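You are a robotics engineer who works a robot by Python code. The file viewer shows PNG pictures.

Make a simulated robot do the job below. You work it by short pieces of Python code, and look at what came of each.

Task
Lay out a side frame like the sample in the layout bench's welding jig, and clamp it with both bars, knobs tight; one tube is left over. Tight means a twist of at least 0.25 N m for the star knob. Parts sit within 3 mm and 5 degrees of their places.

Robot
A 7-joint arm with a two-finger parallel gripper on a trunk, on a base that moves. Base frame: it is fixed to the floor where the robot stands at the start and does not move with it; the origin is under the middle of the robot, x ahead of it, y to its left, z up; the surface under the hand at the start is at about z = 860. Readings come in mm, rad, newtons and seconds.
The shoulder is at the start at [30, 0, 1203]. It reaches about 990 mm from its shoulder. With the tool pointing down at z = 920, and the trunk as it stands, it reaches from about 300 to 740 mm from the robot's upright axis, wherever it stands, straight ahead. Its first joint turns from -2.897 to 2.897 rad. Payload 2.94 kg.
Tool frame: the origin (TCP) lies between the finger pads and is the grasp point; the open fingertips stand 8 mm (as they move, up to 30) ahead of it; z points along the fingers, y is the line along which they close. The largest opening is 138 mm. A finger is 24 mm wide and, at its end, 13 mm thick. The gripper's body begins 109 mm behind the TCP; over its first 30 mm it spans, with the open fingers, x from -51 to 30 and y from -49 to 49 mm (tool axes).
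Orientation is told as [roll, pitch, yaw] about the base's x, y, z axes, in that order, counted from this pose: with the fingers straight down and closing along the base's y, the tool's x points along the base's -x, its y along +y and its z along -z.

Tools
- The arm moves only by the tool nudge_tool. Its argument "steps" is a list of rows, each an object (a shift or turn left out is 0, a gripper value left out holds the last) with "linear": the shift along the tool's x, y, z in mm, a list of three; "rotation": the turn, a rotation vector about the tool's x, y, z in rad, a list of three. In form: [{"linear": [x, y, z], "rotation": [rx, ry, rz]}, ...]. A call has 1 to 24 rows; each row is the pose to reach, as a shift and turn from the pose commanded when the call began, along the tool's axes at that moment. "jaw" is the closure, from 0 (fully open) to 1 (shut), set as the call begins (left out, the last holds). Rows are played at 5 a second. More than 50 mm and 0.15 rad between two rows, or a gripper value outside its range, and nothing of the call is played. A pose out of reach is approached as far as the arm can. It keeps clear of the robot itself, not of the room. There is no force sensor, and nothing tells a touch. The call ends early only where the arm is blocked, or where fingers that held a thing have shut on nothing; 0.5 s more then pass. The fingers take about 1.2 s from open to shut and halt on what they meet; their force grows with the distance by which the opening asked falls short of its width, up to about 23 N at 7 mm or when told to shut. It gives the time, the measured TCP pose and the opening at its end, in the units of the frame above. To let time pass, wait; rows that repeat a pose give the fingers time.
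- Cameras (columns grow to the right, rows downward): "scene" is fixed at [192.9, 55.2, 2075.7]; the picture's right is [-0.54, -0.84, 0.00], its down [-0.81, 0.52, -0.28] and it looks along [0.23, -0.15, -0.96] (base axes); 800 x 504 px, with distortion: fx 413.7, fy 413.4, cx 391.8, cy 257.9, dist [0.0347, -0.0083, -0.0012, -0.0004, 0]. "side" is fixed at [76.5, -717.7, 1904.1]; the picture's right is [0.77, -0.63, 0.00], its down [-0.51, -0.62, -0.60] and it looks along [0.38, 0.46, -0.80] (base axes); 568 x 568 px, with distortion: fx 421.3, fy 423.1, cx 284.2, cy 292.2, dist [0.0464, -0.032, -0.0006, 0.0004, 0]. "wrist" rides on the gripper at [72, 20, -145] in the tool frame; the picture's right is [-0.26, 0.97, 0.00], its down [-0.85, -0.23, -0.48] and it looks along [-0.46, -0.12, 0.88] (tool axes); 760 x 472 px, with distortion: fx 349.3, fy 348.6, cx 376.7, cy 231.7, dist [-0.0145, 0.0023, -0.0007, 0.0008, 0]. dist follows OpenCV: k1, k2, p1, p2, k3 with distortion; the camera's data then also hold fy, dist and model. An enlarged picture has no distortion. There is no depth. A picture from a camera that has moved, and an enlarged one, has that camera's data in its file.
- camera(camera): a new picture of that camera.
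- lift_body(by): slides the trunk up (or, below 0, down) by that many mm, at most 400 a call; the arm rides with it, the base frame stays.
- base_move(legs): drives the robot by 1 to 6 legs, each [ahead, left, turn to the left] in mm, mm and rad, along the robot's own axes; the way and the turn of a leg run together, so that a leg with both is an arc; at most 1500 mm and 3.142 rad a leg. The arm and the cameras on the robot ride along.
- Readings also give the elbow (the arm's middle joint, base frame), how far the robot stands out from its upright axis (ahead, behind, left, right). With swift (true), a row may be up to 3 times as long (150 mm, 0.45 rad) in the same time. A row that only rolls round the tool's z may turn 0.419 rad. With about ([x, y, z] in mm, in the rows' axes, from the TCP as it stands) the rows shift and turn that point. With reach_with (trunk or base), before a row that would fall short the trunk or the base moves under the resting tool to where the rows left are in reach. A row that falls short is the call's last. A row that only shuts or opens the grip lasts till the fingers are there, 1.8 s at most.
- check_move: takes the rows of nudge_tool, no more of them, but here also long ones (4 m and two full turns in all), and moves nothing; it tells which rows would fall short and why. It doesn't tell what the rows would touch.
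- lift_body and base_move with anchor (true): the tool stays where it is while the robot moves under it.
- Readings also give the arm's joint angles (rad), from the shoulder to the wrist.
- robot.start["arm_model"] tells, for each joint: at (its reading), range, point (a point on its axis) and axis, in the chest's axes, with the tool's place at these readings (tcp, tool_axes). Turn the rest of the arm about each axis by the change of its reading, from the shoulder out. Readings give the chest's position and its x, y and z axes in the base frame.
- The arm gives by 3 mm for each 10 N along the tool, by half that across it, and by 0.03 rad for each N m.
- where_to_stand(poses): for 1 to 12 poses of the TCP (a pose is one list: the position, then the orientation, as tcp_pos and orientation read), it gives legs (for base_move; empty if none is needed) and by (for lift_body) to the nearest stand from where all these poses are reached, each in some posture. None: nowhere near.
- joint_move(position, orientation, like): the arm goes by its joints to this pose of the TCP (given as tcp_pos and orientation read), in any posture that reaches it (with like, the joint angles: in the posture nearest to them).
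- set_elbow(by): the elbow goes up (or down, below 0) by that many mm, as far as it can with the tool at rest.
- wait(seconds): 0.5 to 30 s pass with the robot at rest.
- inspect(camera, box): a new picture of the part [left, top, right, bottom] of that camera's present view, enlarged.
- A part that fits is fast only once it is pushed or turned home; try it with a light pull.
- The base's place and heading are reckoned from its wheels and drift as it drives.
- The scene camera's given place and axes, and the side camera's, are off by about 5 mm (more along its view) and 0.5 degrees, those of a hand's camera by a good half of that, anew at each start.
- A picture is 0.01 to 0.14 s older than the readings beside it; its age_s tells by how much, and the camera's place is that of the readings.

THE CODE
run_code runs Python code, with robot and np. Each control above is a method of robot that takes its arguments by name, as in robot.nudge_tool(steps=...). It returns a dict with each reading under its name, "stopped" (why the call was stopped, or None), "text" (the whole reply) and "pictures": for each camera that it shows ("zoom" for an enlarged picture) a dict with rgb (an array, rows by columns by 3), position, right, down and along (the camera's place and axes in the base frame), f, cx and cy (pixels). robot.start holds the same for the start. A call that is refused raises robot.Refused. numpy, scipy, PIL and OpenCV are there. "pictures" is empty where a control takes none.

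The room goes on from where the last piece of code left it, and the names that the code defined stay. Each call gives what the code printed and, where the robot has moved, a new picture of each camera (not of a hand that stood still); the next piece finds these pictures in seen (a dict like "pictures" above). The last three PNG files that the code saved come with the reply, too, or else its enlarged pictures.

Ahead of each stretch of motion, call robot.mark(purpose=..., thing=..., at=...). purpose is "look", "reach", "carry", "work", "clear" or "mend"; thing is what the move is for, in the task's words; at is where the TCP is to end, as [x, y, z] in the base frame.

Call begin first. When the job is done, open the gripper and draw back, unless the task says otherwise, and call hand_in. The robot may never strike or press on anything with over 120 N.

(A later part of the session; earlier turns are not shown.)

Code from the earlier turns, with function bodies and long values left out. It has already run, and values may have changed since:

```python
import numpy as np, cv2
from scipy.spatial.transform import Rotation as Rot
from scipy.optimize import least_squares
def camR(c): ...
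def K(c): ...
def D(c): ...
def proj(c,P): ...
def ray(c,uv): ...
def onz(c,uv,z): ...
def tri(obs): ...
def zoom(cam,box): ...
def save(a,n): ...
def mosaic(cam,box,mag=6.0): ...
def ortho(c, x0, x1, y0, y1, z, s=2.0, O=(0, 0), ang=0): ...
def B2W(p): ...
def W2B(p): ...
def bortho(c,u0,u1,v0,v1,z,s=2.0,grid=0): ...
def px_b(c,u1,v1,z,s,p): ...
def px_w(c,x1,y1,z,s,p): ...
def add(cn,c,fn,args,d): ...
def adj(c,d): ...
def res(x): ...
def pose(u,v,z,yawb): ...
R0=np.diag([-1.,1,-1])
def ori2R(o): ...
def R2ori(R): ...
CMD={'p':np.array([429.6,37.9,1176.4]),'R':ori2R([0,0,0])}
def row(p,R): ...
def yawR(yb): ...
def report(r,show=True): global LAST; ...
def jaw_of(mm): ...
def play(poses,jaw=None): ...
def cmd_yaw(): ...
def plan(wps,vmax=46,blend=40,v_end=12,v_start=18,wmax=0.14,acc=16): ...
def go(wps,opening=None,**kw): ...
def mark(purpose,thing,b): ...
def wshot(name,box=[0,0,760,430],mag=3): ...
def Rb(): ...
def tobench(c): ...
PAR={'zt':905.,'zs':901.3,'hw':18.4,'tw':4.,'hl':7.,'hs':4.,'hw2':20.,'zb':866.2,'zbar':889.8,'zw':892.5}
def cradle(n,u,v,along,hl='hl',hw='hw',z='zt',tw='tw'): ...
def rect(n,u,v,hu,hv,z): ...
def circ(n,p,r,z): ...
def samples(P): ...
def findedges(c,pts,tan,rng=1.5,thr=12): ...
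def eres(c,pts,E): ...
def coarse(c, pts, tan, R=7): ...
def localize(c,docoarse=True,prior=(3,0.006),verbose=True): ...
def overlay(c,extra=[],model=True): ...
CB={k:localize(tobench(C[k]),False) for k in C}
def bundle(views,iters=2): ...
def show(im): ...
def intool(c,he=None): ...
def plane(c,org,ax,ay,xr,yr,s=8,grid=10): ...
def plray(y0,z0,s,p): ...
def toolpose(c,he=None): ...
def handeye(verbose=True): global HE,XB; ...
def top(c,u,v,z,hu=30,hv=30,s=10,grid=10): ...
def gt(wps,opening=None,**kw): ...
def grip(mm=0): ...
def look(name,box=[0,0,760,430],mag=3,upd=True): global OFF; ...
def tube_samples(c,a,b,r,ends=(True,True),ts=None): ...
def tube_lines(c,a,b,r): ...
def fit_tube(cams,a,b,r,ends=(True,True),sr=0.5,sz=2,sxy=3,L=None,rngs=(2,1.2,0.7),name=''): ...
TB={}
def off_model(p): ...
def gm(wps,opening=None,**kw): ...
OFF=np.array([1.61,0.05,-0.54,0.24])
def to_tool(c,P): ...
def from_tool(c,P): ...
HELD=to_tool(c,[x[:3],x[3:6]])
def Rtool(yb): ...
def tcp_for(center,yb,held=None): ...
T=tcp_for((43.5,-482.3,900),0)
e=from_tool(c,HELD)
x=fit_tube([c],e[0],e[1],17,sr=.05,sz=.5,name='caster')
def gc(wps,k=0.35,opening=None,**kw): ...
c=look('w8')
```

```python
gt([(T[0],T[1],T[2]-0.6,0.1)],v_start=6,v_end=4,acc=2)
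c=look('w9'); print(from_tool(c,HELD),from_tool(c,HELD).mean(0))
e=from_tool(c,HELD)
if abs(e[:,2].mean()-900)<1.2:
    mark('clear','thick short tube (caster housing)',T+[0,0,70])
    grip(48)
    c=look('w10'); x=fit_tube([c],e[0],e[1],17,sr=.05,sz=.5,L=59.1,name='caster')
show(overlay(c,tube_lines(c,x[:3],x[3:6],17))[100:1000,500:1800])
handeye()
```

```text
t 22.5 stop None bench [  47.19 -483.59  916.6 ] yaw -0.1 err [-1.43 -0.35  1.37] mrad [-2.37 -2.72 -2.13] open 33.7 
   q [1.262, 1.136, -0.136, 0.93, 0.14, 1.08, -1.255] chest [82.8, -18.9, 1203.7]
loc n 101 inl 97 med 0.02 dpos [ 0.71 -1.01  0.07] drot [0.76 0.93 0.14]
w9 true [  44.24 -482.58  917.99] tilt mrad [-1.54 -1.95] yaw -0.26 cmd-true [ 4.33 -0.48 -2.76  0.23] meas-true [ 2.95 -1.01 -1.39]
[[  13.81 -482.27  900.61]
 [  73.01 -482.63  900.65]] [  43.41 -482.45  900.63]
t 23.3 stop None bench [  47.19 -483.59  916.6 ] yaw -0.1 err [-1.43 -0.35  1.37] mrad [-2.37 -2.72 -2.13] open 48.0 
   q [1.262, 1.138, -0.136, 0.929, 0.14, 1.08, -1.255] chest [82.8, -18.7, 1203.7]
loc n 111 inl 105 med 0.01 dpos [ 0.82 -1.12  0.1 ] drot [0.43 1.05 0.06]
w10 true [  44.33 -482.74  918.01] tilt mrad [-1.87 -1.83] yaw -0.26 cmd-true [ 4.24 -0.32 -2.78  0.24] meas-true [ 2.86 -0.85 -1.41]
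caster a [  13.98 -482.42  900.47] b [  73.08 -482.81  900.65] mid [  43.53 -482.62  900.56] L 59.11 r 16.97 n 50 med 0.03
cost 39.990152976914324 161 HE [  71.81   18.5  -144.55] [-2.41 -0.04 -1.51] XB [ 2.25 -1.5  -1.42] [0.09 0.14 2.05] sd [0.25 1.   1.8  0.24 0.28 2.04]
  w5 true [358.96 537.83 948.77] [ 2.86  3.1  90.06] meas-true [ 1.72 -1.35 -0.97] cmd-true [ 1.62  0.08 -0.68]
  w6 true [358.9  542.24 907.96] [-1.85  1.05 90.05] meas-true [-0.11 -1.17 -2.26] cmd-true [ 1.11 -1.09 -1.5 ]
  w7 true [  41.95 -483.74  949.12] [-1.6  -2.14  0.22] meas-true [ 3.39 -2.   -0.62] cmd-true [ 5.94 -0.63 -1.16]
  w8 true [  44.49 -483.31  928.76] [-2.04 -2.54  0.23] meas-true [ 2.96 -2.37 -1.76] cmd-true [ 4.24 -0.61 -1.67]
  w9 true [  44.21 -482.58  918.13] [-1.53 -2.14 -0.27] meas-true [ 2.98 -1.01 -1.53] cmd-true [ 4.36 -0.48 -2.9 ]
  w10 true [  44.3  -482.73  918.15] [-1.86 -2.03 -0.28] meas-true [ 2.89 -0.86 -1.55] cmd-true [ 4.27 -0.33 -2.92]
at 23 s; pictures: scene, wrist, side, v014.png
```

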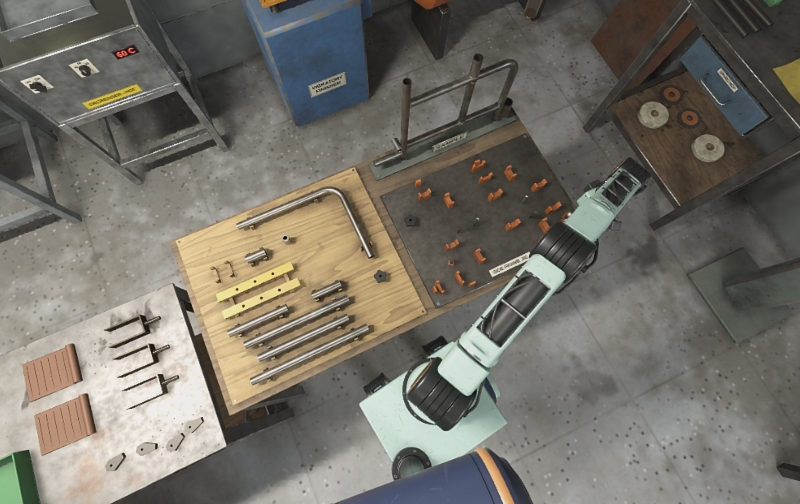

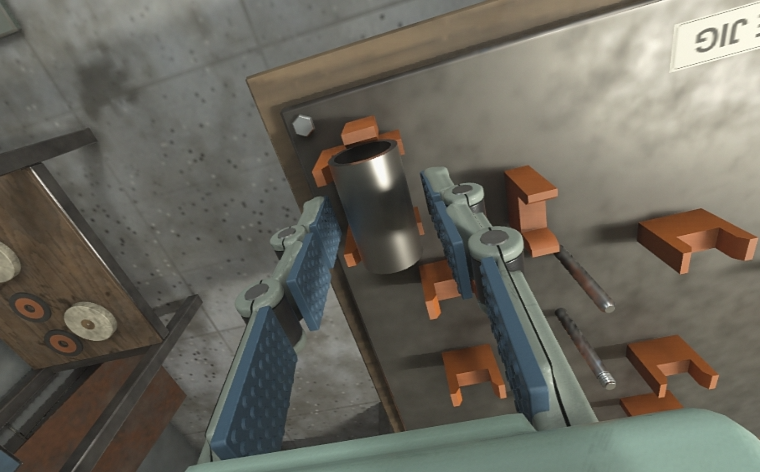

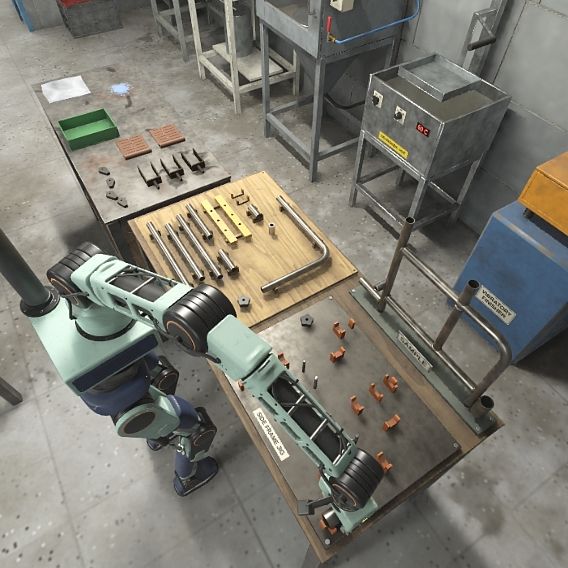

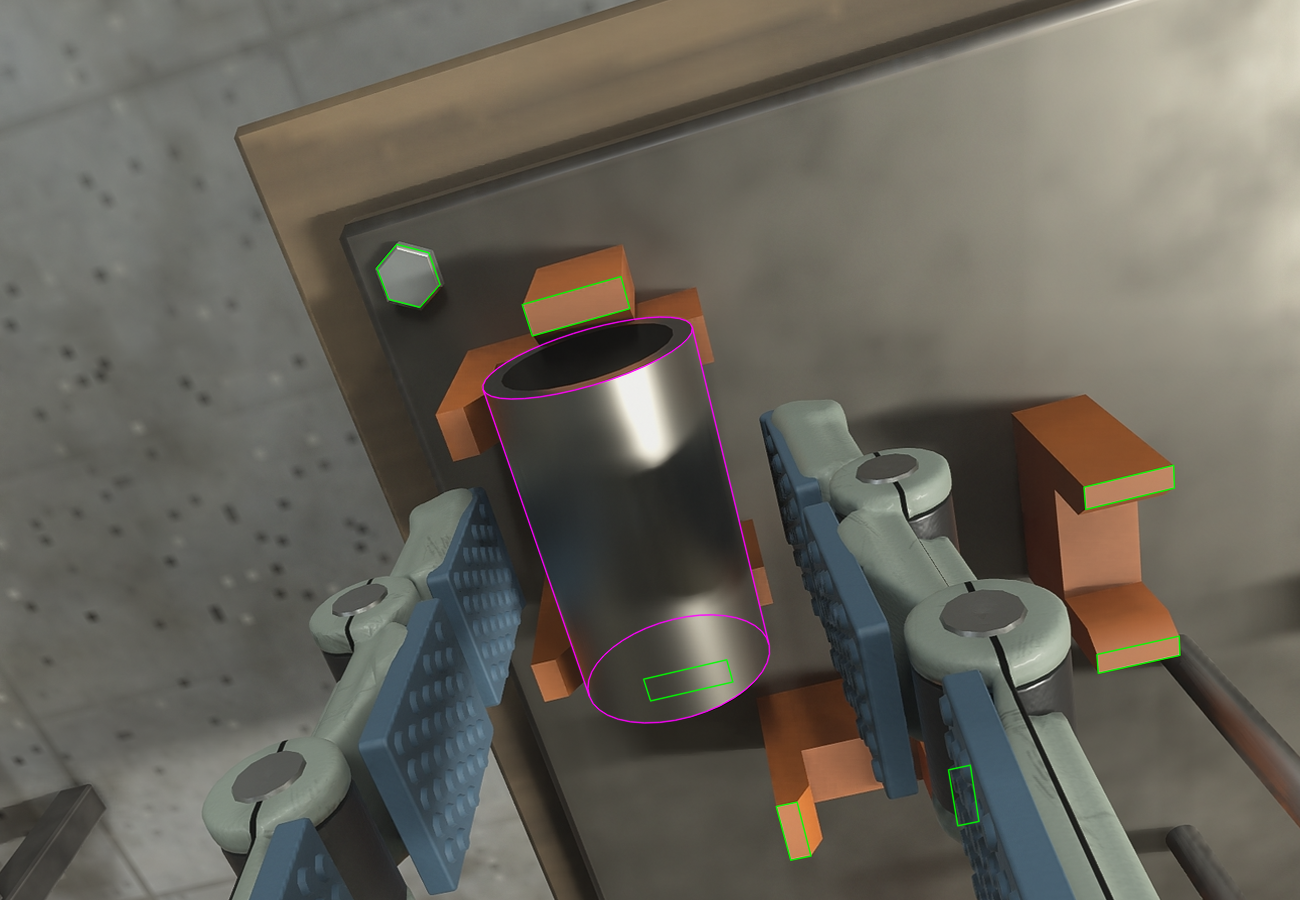

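```python
cams=[CB[k] for k in ('sc','si','w0','w1')]
PEG=fit_tube(cams,(93.5,-90.7,883),(93.5,-90.7,902),5.8,(0,0),name='peg',rngs=(1.2,.8,.5))
ST={}
for n,u,v,cc in [('s1',173.5,-213.4,cams),('g1',173.5,-158.4,cams),('s2',173.5,-381.6,[CB[k] for k in ('sc','si','w7','w8','w10')]),('g2',118.5,-381.6,[CB[k] for k in ('sc','si','w7','w8','w10')])]:
    ST[n]=fit_tube(cc,(u,v,872),(u,v,920),3.9,(0,0),name=n,rngs=(1.2,.8,.5))
def elev(c,u,v,z0,z1,hw=15,s=14,grid=5):
    d=np.array([u,v])-c['position'][:2]; d/=np.linalg.norm(d)
    return plane(c,[u,v,0],[d[1],-d[0],0],[0,0,-1],(-hw,hw),(-z1,-z0),s,grid)
show(np.hstack([elev(CB['w0'],*PEG[:2],860,940),elev(CB['w10'],*ST['s2'][:2],860,940),elev(CB['w10'],*ST['g2'][:2],860,940)]))
BU=(368.3,331.3)
mark('reach','bush',[*BU,914])
gm([(T[0],T[1],1000,0),(*BU,1000,45),(*BU,948,45)],opening=40,blend=[40,45])
c=look('w11'); x=fit_tube([c,CB['w1'],CB['w0']],(*BU,866),(*BU,906),10.9,(0,1),name='bush')
```

```text
peg a [ 93.46 -90.48 882.99] b [ 93.57 -90.42 902.  ] mid [ 93.51 -90.45 892.5 ] L 19.01 r 5.94 n 127 med 0.04
s1 a [ 173.58 -213.31  872.  ] b [ 173.54 -213.37  920.  ] mid [ 173.56 -213.34  896.  ] L 48.00 r 3.87 n 124 med 0.07
g1 a [ 173.61 -158.3   872.  ] b [ 173.56 -158.4   920.  ] mid [ 173.58 -158.35  896.  ] L 48.01 r 3.89 n 114 med 0.08
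s2 a [ 173.67 -381.36  872.  ] b [ 173.52 -381.39  920.01] mid [ 173.6  -381.37  896.  ] L 48.00 r 3.89 n 155 med 0.06
g2 a [ 118.85 -381.34  871.99] b [ 118.58 -381.32  920.01] mid [ 118.72 -381.33  896.  ] L 48.02 r 3.88 n 157 med 0.04
t 28.4 stop None bench [369.02 329.68 947.  ] yaw 45.2 err [-0.91 -0.35  0.42] mrad [-4.04  1.92  0.52] open 39.9 
   q [-0.124, 0.888, 0.131, 1.339, -0.129, 0.925, -0.375] chest [82.8, -18.7, 1203.7]
loc n 124 inl 123 med 0.05 dpos [-1.   -0.52 -0.67] drot [ 2.63  0.89 -0.97]
w11 true [366.35 330.64 947.79] tilt mrad [-1.7   2.16] yaw 45.06 cmd-true [ 3.53 -0.5  -1.2   0.14] meas-true [ 2.67 -0.96 -0.79]
bush a [368.86 331.41 866.01] b [368.34 331.38 905.55] mid [368.6  331.4  885.78] L 39.54 r 10.90 n 121 med 0.05
at 28 s; pictures: scene, wrist, side, v015.png
```

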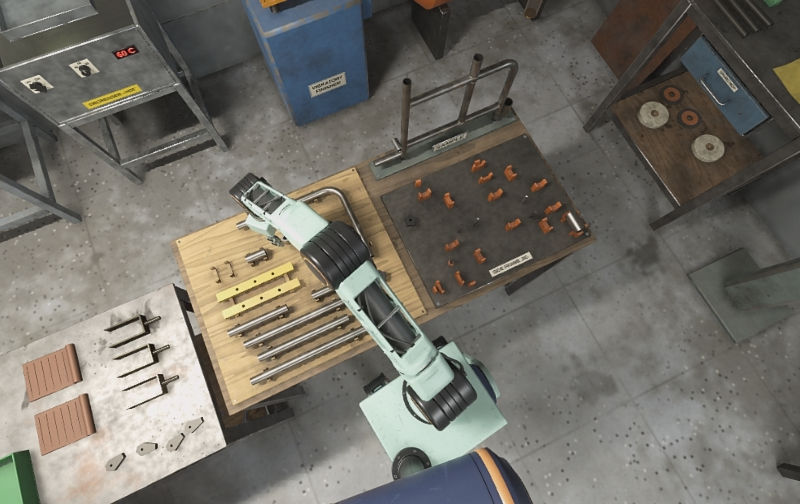

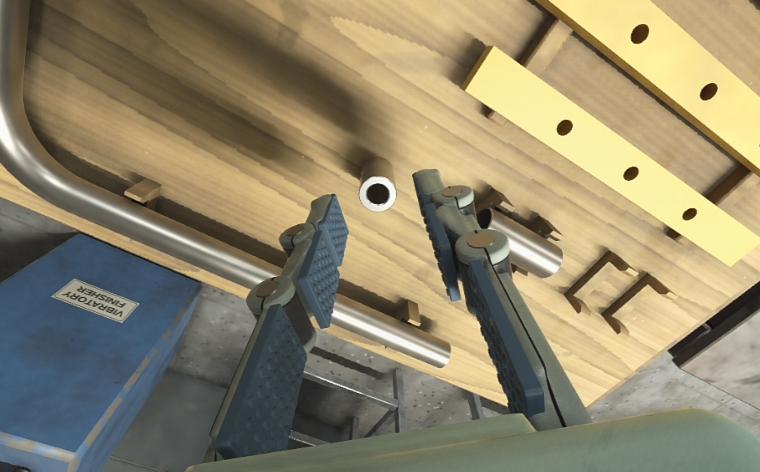

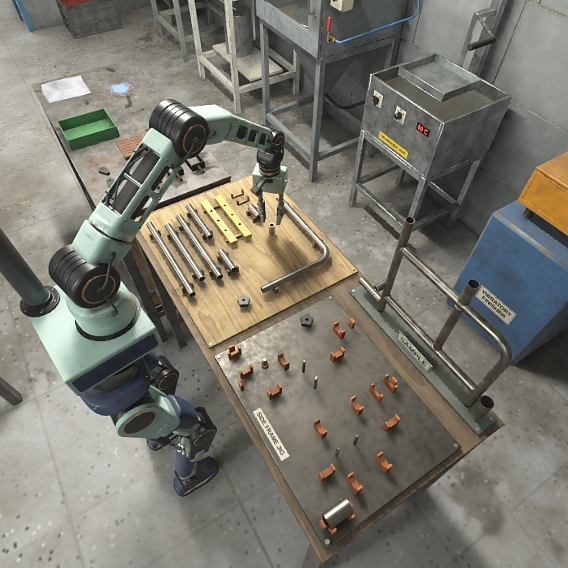

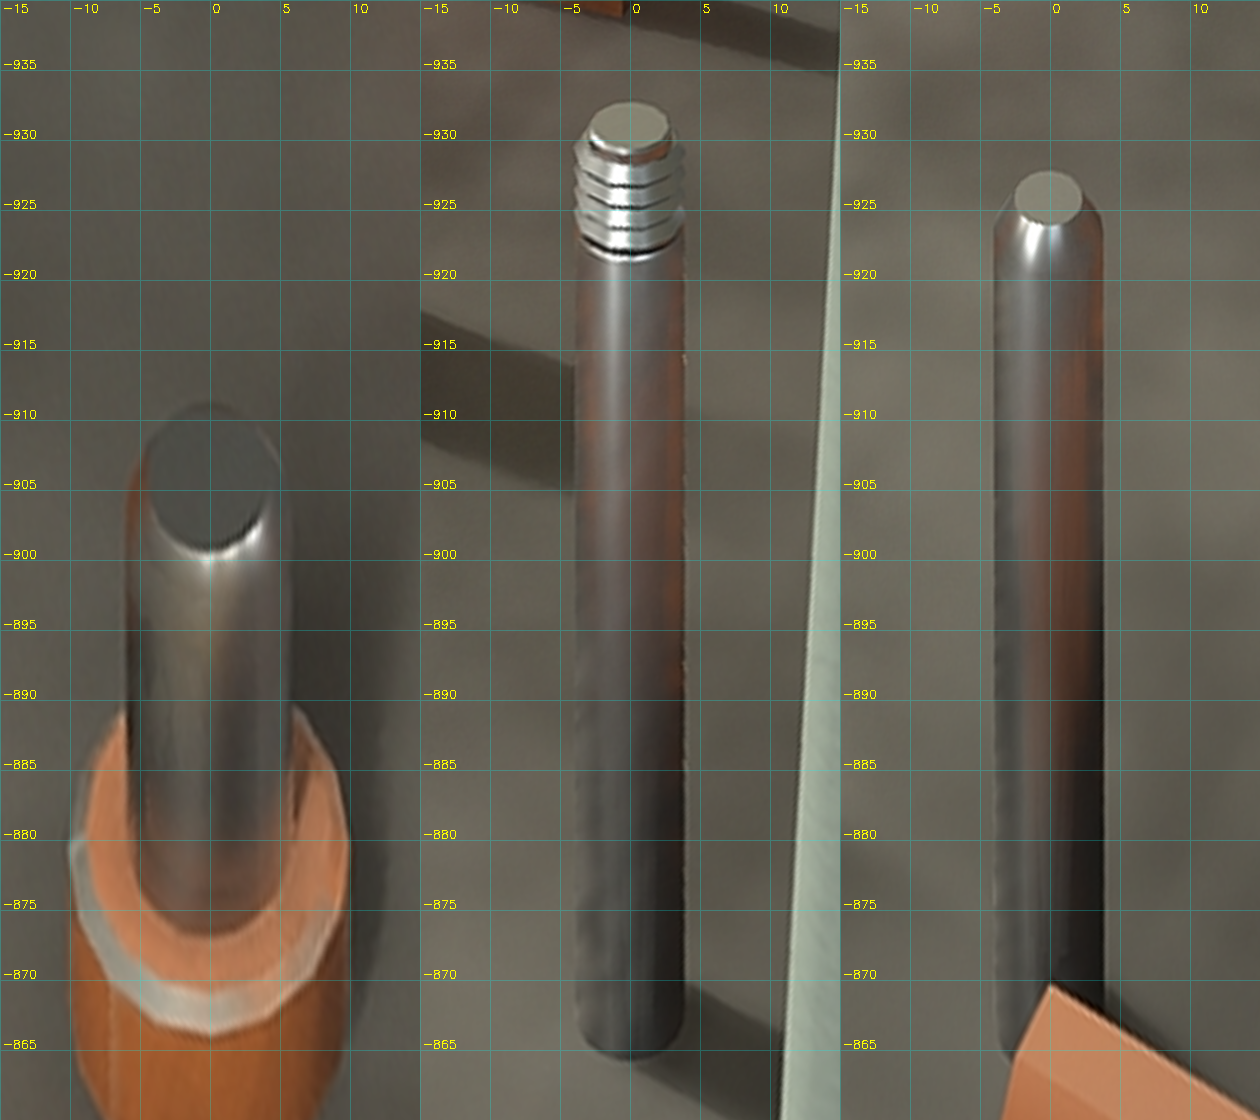

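```python
gc([(368.4,331.4,912,45)],v_start=12,v_end=7)
grip(0)
c=look('w12'); x=fit_tube([c],(368.4,331.4,866),(368.4,331.4,905.8),10.9,(0,1),sr=.05,sz=.2,name='bush')
HELD=to_tool(c,[x[:3],x[3:6]]); print(HELD)
show(overlay(c,tube_lines(c,x[:3],x[3:6],x[6]))[350:950,800:1500])
```

```text
t 29.3 stop None bench [370.3  329.94 913.1 ] yaw 45.1 err [-0.42 -0.49  2.44] mrad [ 0.    0.   -1.13] open 39.9 
   q [-0.127, 0.951, 0.126, 1.33, -0.134, 0.871, -0.372] chest [82.7, -18.7, 1203.7]
t 30.1 stop None bench [370.66 330.29 911.2 ] yaw 45.1 err [-0.02 -0.19  0.54] mrad [ 0.61 -0.79 -1.13] open 22.1 
   q [-0.127, 0.953, 0.126, 1.33, -0.134, 0.867, -0.372] chest [82.8, -18.7, 1203.7]
loc n 117 inl 113 med 0.00 dpos [-0.64  0.26 -0.25] drot [-0.34  1.57  0.88]
w12 true [368.19 331.71 912.26] tilt mrad [0.28 0.72] yaw 45.05 cmd-true [ 2.47 -1.23 -1.6   0.13] meas-true [ 2.48 -1.42 -1.06]
bush a [370.99 332.44 866.  ] b [368.33 332.7  905.82] mid [369.66 332.57 885.91] L 39.91 r 10.91 n 41 med 0.16
[[-2.51 -1.49 46.25]
 [-0.81  0.59  6.44]]
at 30 s; pictures: scene, wrist, side, v016.png
```

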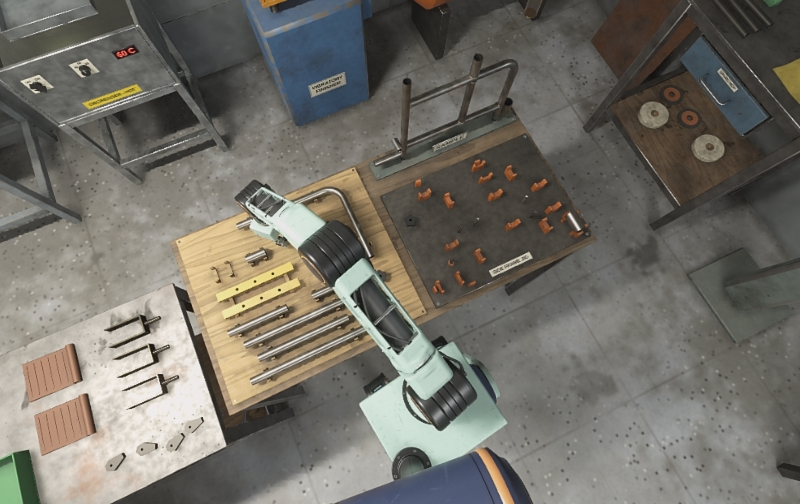

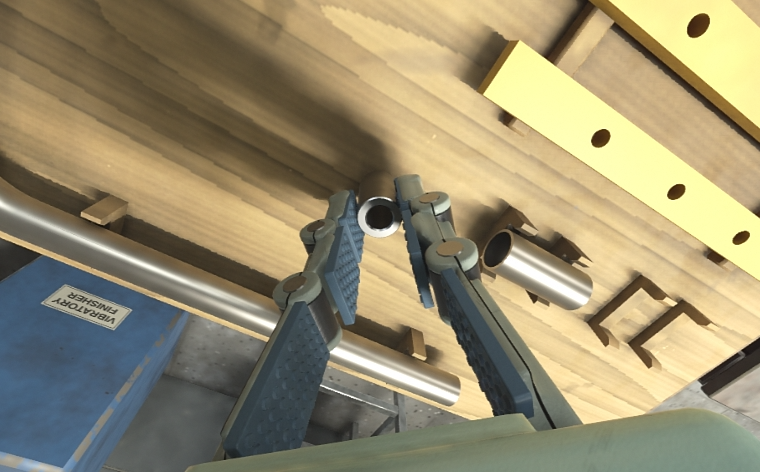

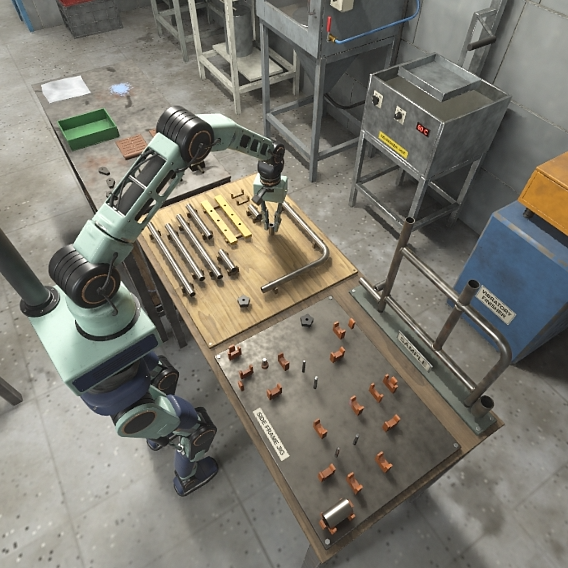

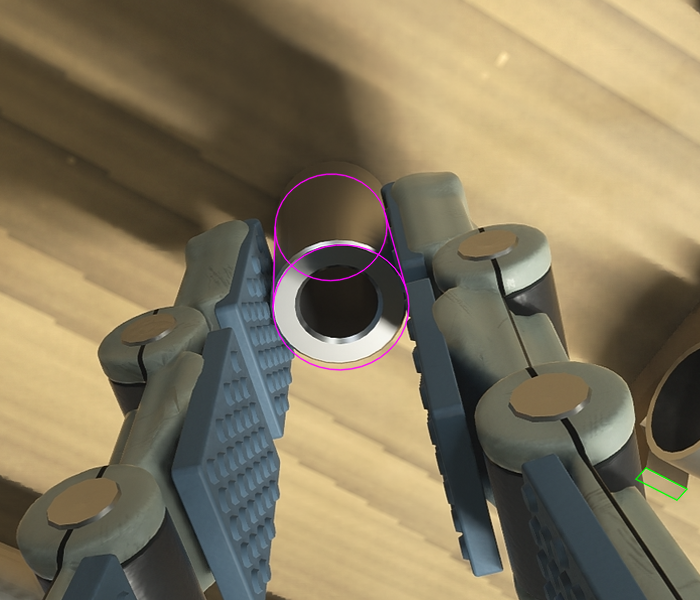

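```python
def circ_pts(p,r,n=36):
    a=np.arange(n)*2*np.pi/n; return np.c_[p[0]+r*np.cos(a),p[1]+r*np.sin(a),a*0+p[2]],np.c_[-np.sin(a),np.cos(a),a*0]
def cline(p,r): q=circ_pts(p,r,48)[0]; return np.r_[q,q[:1]]
def fit_circle(cams,p,r,sz=0.02,sr=1,rngs=(1.5,.8,.5),name=''):
    x0=np.r_[p,r].astype(float); x=x0.copy()
    for rng in rngs:
        Es=[findedges(c,*circ_pts(x[:3],x[3]),rng) for c in cams]; fs=rng/4
        raw=lambda x:np.concatenate([eres(c,circ_pts(x[:3],x[3])[0],E) for c,E in zip(cams,Es)])
        def f(x):
            r_=raw(x)/fs; return np.r_[np.sign(r_)*np.sqrt(np.log1p(r_*r_)),(x-x0)/np.array([3,3,sz,sr])]
        x=least_squares(f,x).x
    print(name,'circle',x,'n',len(raw(x)),'med %.2f'%np.median(abs(raw(x)))); return x
y=fit_circle([CB['w11']],(368.4,331.4,906),10.5,name='before'); y=fit_circle([c],(368.4,331.4,906),10.5,name='after')
HELD=to_tool(c,[(y[0],y[1],866),y[:3]]); print(HELD)
T=tcp_for((93.52,-90.43,881),45,HELD[0]); print(T)
mark('carry','bush',T)
gm([(*BU,1005,45),(T[0],T[1],1005,45),(T[0],T[1],T[2]+33,45)],blend=[45,30],v_end=5,acc=12)
c=look('w13'); e=from_tool(c,HELD); print(e); y=fit_circle([c],e[1],10.5)
show(overlay(c,[cline(e[0],11),cline(e[1],11)])[200:950,600:1700])
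```

```text
before circle [368.34 331.32 906.    10.44] n 36 med 0.01
after circle [367.85 331.97 906.    10.45] n 36 med 0.03
[[ 0.03  0.39 46.26]
 [ 0.05  0.42  6.26]]
[ 93.82 -90.68 927.26]
t 33.8 stop None bench [ 96.43 -95.28 960.5 ] yaw 45.1 err [-0.21 -2.87  1.66] mrad [ 0.    0.   -1.48] open 22.1 
   q [0.806, 0.4, 0.017, 2.232, -0.016, 0.51, -1.438] chest [82.8, -18.7, 1203.7]
loc n 199 inl 181 med 0.04 dpos [-0.38  0.14 -0.39] drot [-0.34  1.69  0.79]
w13 true [ 93.32 -93.42 961.41] tilt mrad [-0.43  1.55] yaw 45.04 cmd-true [ 2.95  1.02 -2.57  0.16] meas-true [ 3.11 -1.86 -0.91]
[[ 92.94 -93.19 915.15]
 [ 92.98 -93.16 955.15]]
 circle [ 92.99 -93.15 955.15  10.46] n 34 med 0.02
at 34 s; pictures: scene, wrist, side, v017.png
```

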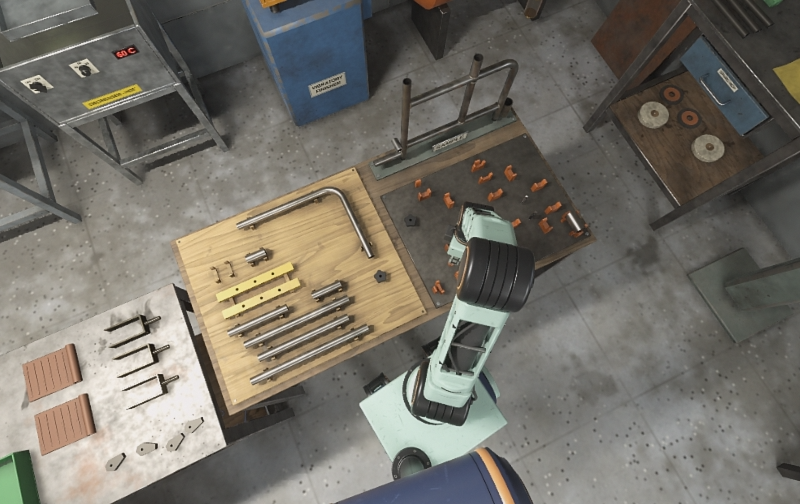

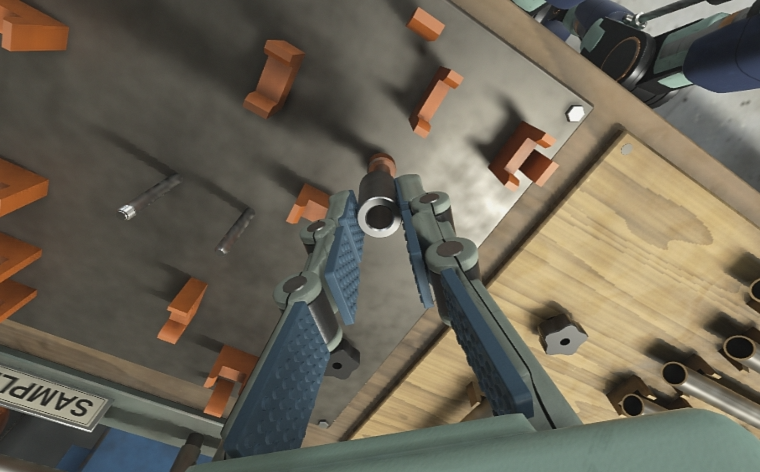

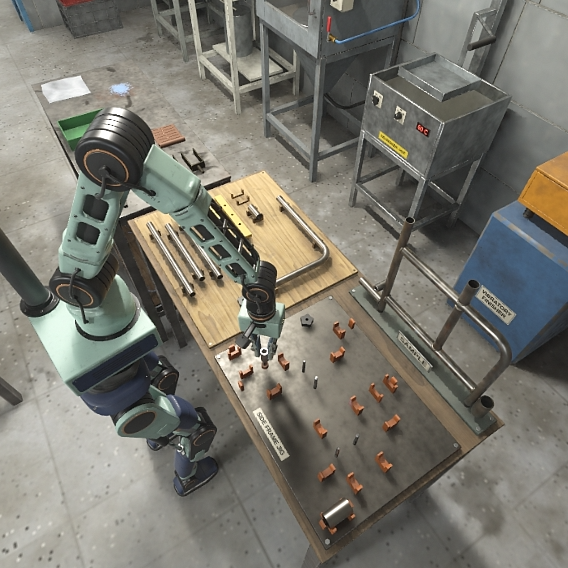

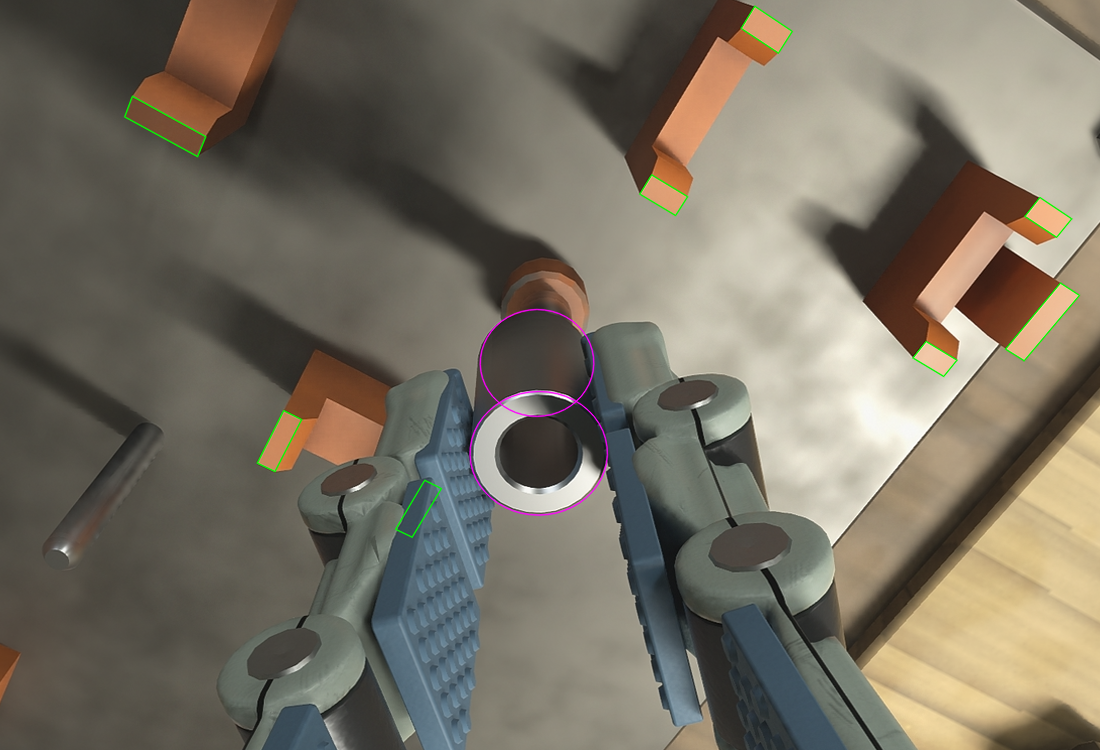

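```python
gc([(T[0],T[1],T[2]+26,45)],k=0.5,v_start=4,v_end=3,acc=1)
c=look('w14'); e=from_tool(c,HELD); print(e)
if np.linalg.norm(e[0,:2]-[93.52,-90.43])<1.1:
    gt([(T[0],T[1],T[2]-0.7,45)],v_start=3,v_end=4,acc=1.5)
    c=look('w15'); e=from_tool(c,HELD); print(e); y=fit_circle([c],e[1],10.45,sz=3,sr=.01)
show(overlay(c,[cline(e[0],11),cline(e[1],11)])[200:950,600:1700])
```

```text
t 34.5 stop None bench [ 95.44 -92.28 951.5 ] yaw 45.1 err [-1.23 -1.1   0.24] mrad [ 0.   0.  -1.1] open 22.1 
   q [0.803, 0.419, 0.017, 2.241, -0.016, 0.483, -1.433] chest [82.8, -18.7, 1203.7]
loc n 178 inl 170 med 0.01 dpos [-0.11 -0.21  0.24] drot [-0.28  1.54  0.89]
w14 true [ 92.62 -90.76 953.04] tilt mrad [-0.37  1.4 ] yaw 45.05 cmd-true [ 3.9  -0.28 -1.78  0.13] meas-true [ 2.82 -1.53 -1.54]
[[ 92.26 -90.52 906.79]
 [ 92.28 -90.5  946.79]]
at 35 s; pictures: scene, wrist, side, v018.png
```

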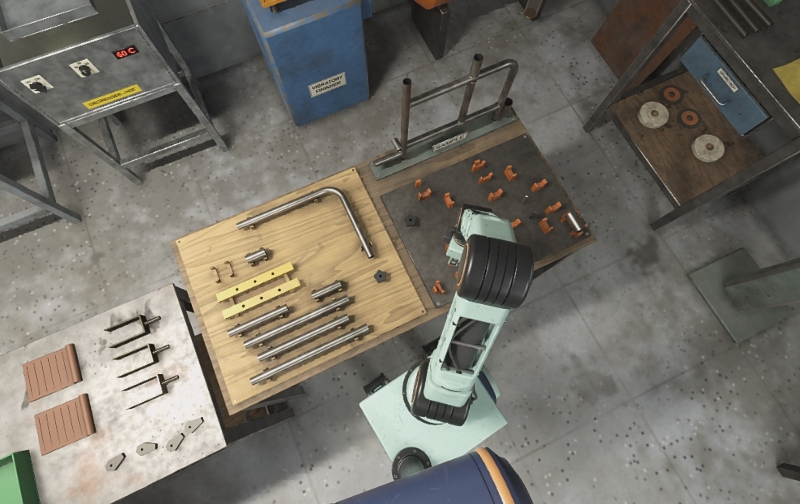

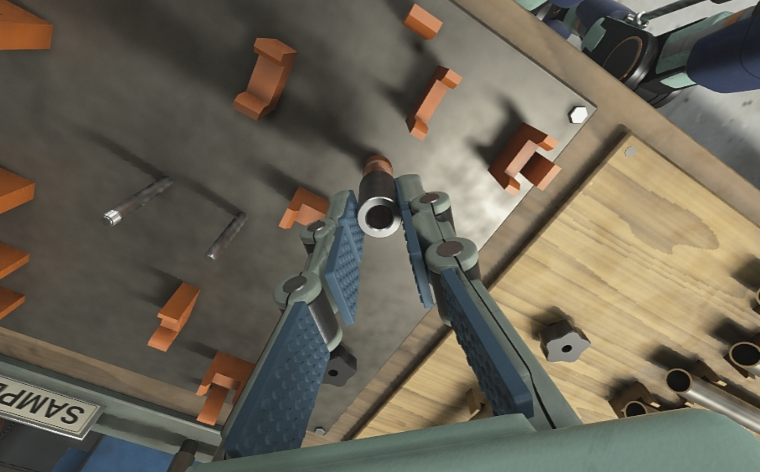

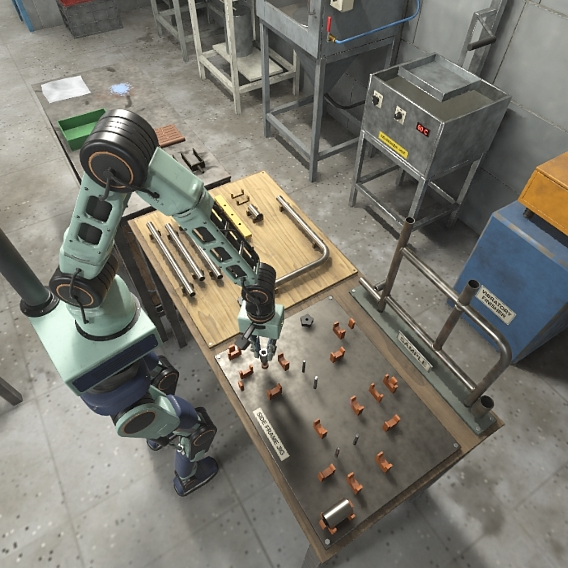

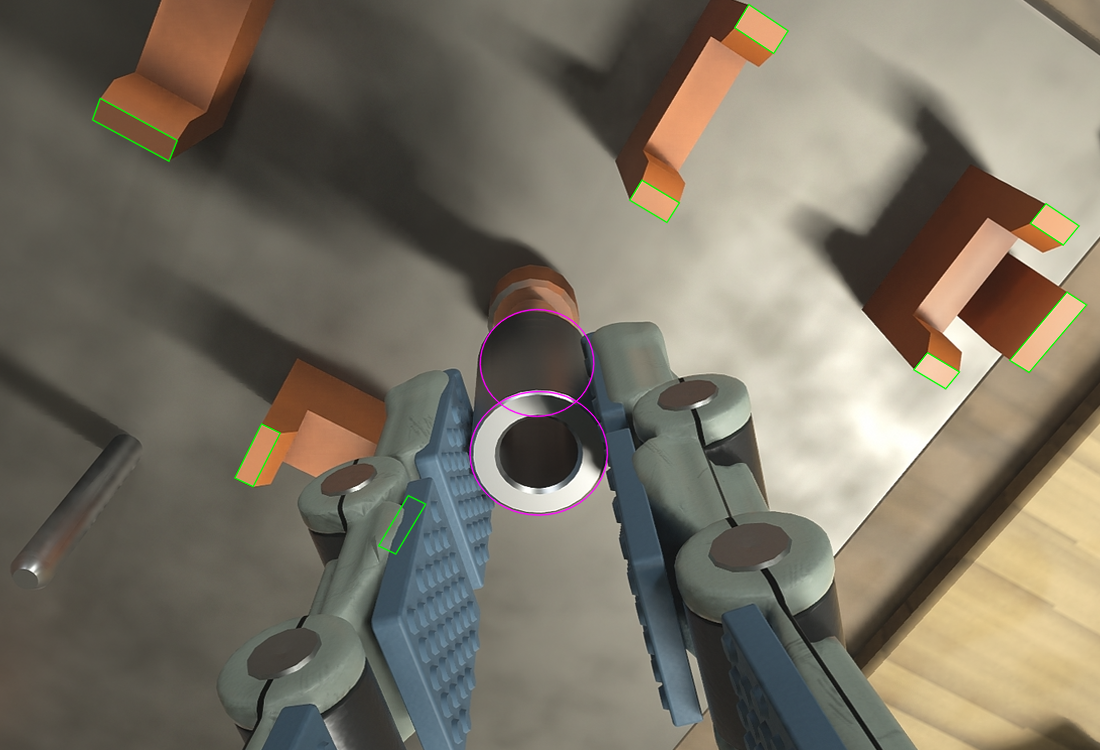

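```python
gt([(T[0]-.3,T[1],T[2]+23,45),(T[0]-.3,T[1],T[2]-0.8,45)],blend=1,v_start=3,v_end=4,acc=1.5)
c=look('w15'); e=from_tool(c,HELD); print(e); y=fit_circle([c],e[1],10.45,sz=3,sr=.01)
if abs(y[2]-921)<1.3:
    mark('clear','bush',T+[0,0,70]); grip(36)
    c=look('w16'); y=fit_circle([c],y[:3],10.45,sz=3,sr=.01)
show(overlay(c,[cline(e[0],11),cline(e[1],11)])[200:950,600:1700])
handeye()
```

```text
t 36.1 stop None bench [ 96.16 -92.39 925.5 ] yaw 45.1 err [-1.43 -1.26  0.82] mrad [-1.23  1.58 -0.26] open 22.1 
   q [0.792, 0.487, 0.012, 2.241, -0.023, 0.412, -1.421] chest [82.5, -18.8, 1203.8]
loc n 135 inl 127 med 0.01 dpos [0.08 1.01 0.37] drot [-1.23  0.15  0.45]
w15 true [ 93.75 -89.81 927.23] tilt mrad [-2.73  1.42] yaw 45.02 cmd-true [ 3.66 -1.15 -2.55  0.11] meas-true [ 2.41 -2.58 -1.73]
[[ 93.39 -89.69 880.97]
 [ 93.42 -89.57 920.97]]
 circle [ 93.59 -89.51 920.77  10.45] n 35 med 0.02
t 37.1 stop None bench [ 96.73 -90.51 923.7 ] yaw 45.1 err [-0.63  0.54 -0.98] mrad [-1.23  1.58 -0.26] open 36.1 
   q [0.789, 0.49, 0.012, 2.243, -0.023, 0.41, -1.419] chest [82.7, -18.7, 1203.6]
loc n 139 inl 128 med 0.04 dpos [0.14 0.13 1.06] drot [-0.92  0.83  0.84]
w16 true [ 94.28 -88.73 926.08] tilt mrad [-2.42  2.1 ] yaw 45.05 cmd-true [ 3.14 -2.23 -1.41  0.08] meas-true [ 2.45 -1.77 -2.38]
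 circle [ 93.59 -89.79 920.78  10.45] n 35 med 0.02
cost 58.7453264663473 233 HE [  71.94   18.55 -144.58] [-2.31 -0.05 -1.55] XB [ 2.36 -1.62 -1.4 ] [ 0.14 -0.05  1.74] sd [0.24 0.99 1.8  0.23 0.27 2.03]
  w11 true [366.46 330.68 947.74] [ 0.33  2.84 45.06] meas-true [ 2.56 -1.   -0.74] cmd-true [ 3.42 -0.54 -1.16]
  w12 true [368.3  331.74 912.21] [ 0.71  0.42 45.05] meas-true [ 2.36 -1.46 -1.01] cmd-true [ 2.36 -1.27 -1.56]
  w13 true [ 93.43 -93.38 961.36] [ 0.79  1.51 45.05] meas-true [ 3.   -1.9  -0.86] cmd-true [ 2.84  0.98 -2.52]
  w14 true [ 92.74 -90.72 953.  ] [ 0.73  1.36 45.05] meas-true [ 2.7  -1.57 -1.5 ] cmd-true [ 3.78 -0.32 -1.73]
  w15 true [ 93.87 -89.77 927.19] [-0.92  3.05 45.03] meas-true [ 2.29 -2.62 -1.69] cmd-true [ 3.55 -1.19 -2.51]
  w16 true [ 94.39 -88.7  926.04] [-0.22  3.31 45.05] meas-true [ 2.34 -1.81 -2.34] cmd-true [ 3.03 -2.27 -1.36]
at 37 s; pictures: scene, wrist, side, v019.png
```

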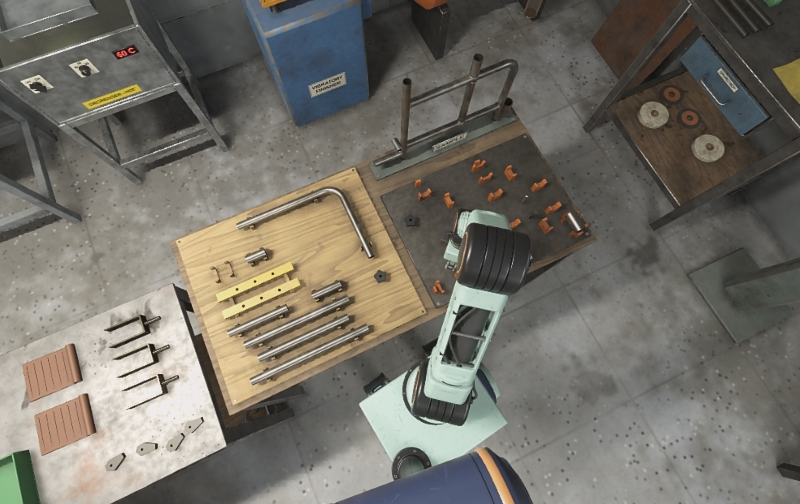

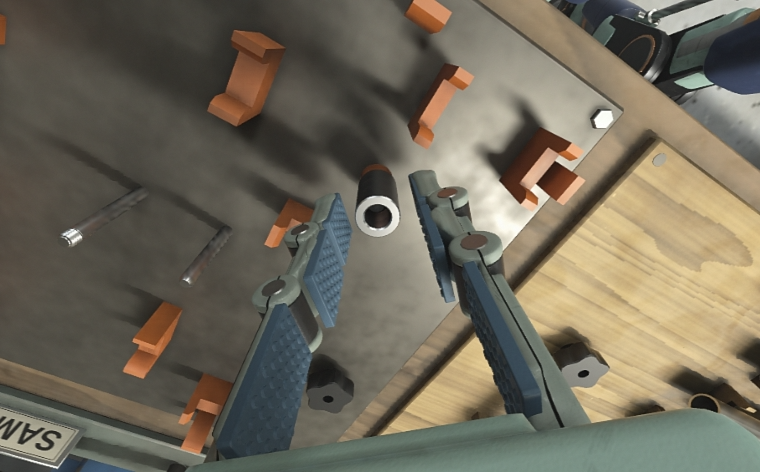

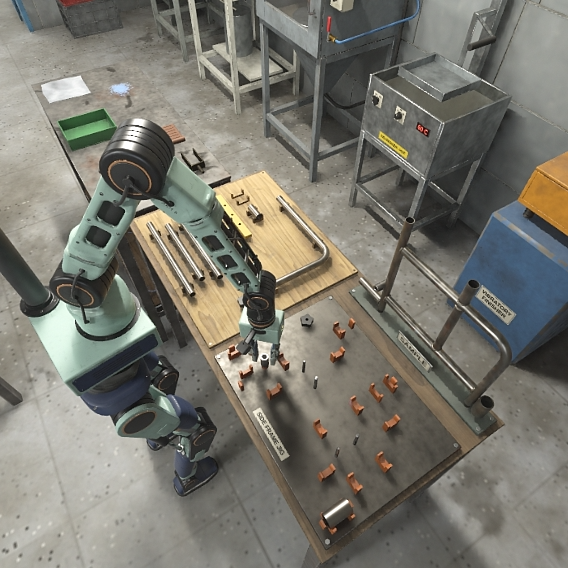

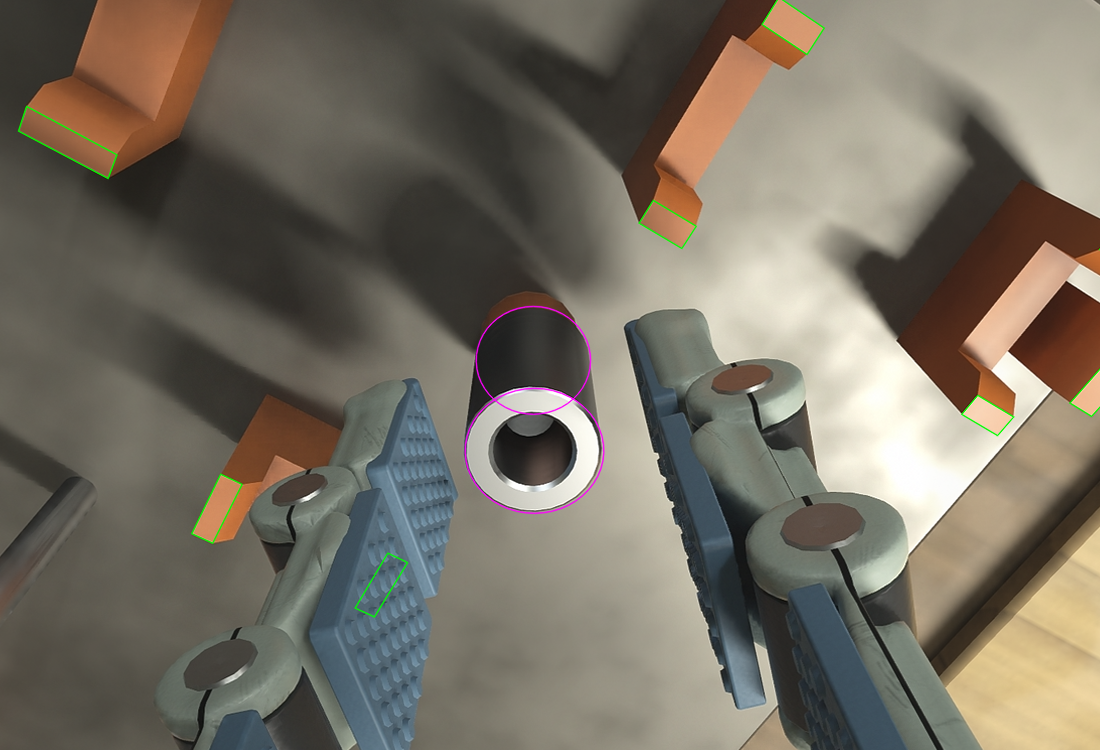

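```python
def here(): return np.r_[W2B(CMD['p']),cmd_yaw()]-off_model(W2B(CMD['p']))
def up(z): h=here(); return (h[0],h[1],z,h[3])
def crop(c,extra=[]): show(cv2.resize(overlay(c,extra),None,fx=.6,fy=.6,interpolation=cv2.INTER_AREA))
G=(23.6,393.4)
mark('reach','longest straight tube (upright)',[*G,908])
gm([up(995),(100,150,995,68),(*G,995,90),(*G,945,90)],opening=35,blend=[35,120,35])
c=look('w17'); x=fit_tube([c,CB['si'],CB['sc']],(23.6,216.9,890.7),(23.6,565.9,890.7),11,name='upright')
crop(c,tube_lines(c,x[:3],x[3:6],11))
```

```text
t 40.5 stop None bench [ 25.33 391.94 945.4 ] yaw 90.5 err [0.12 0.46 1.76] mrad [-4.6   3.58  5.12] open 36.1 
   q [-0.356, 0.424, 0.415, 2.332, -0.389, 0.454, -0.356] chest [82.9, -18.6, 1203.7]
loc n 137 inl 130 med 0.05 dpos [ 0.42  0.35 -1.49] drot [ 0.47  0.59 -2.02]
w17 true [ 24.14 394.26 945.29] tilt mrad [-4.68  3.61] yaw 90.28 cmd-true [ 1.13 -2.79 -1.65 -0.08] meas-true [ 1.19 -2.32  0.11]
upright a [ 23.48 215.33 890.85] b [ 23.68 565.87 890.68] mid [ 23.58 390.6  890.77] L 350.54 r 11.01 n 125 med 0.05
at 41 s; pictures: scene, wrist, side, v020.png
```

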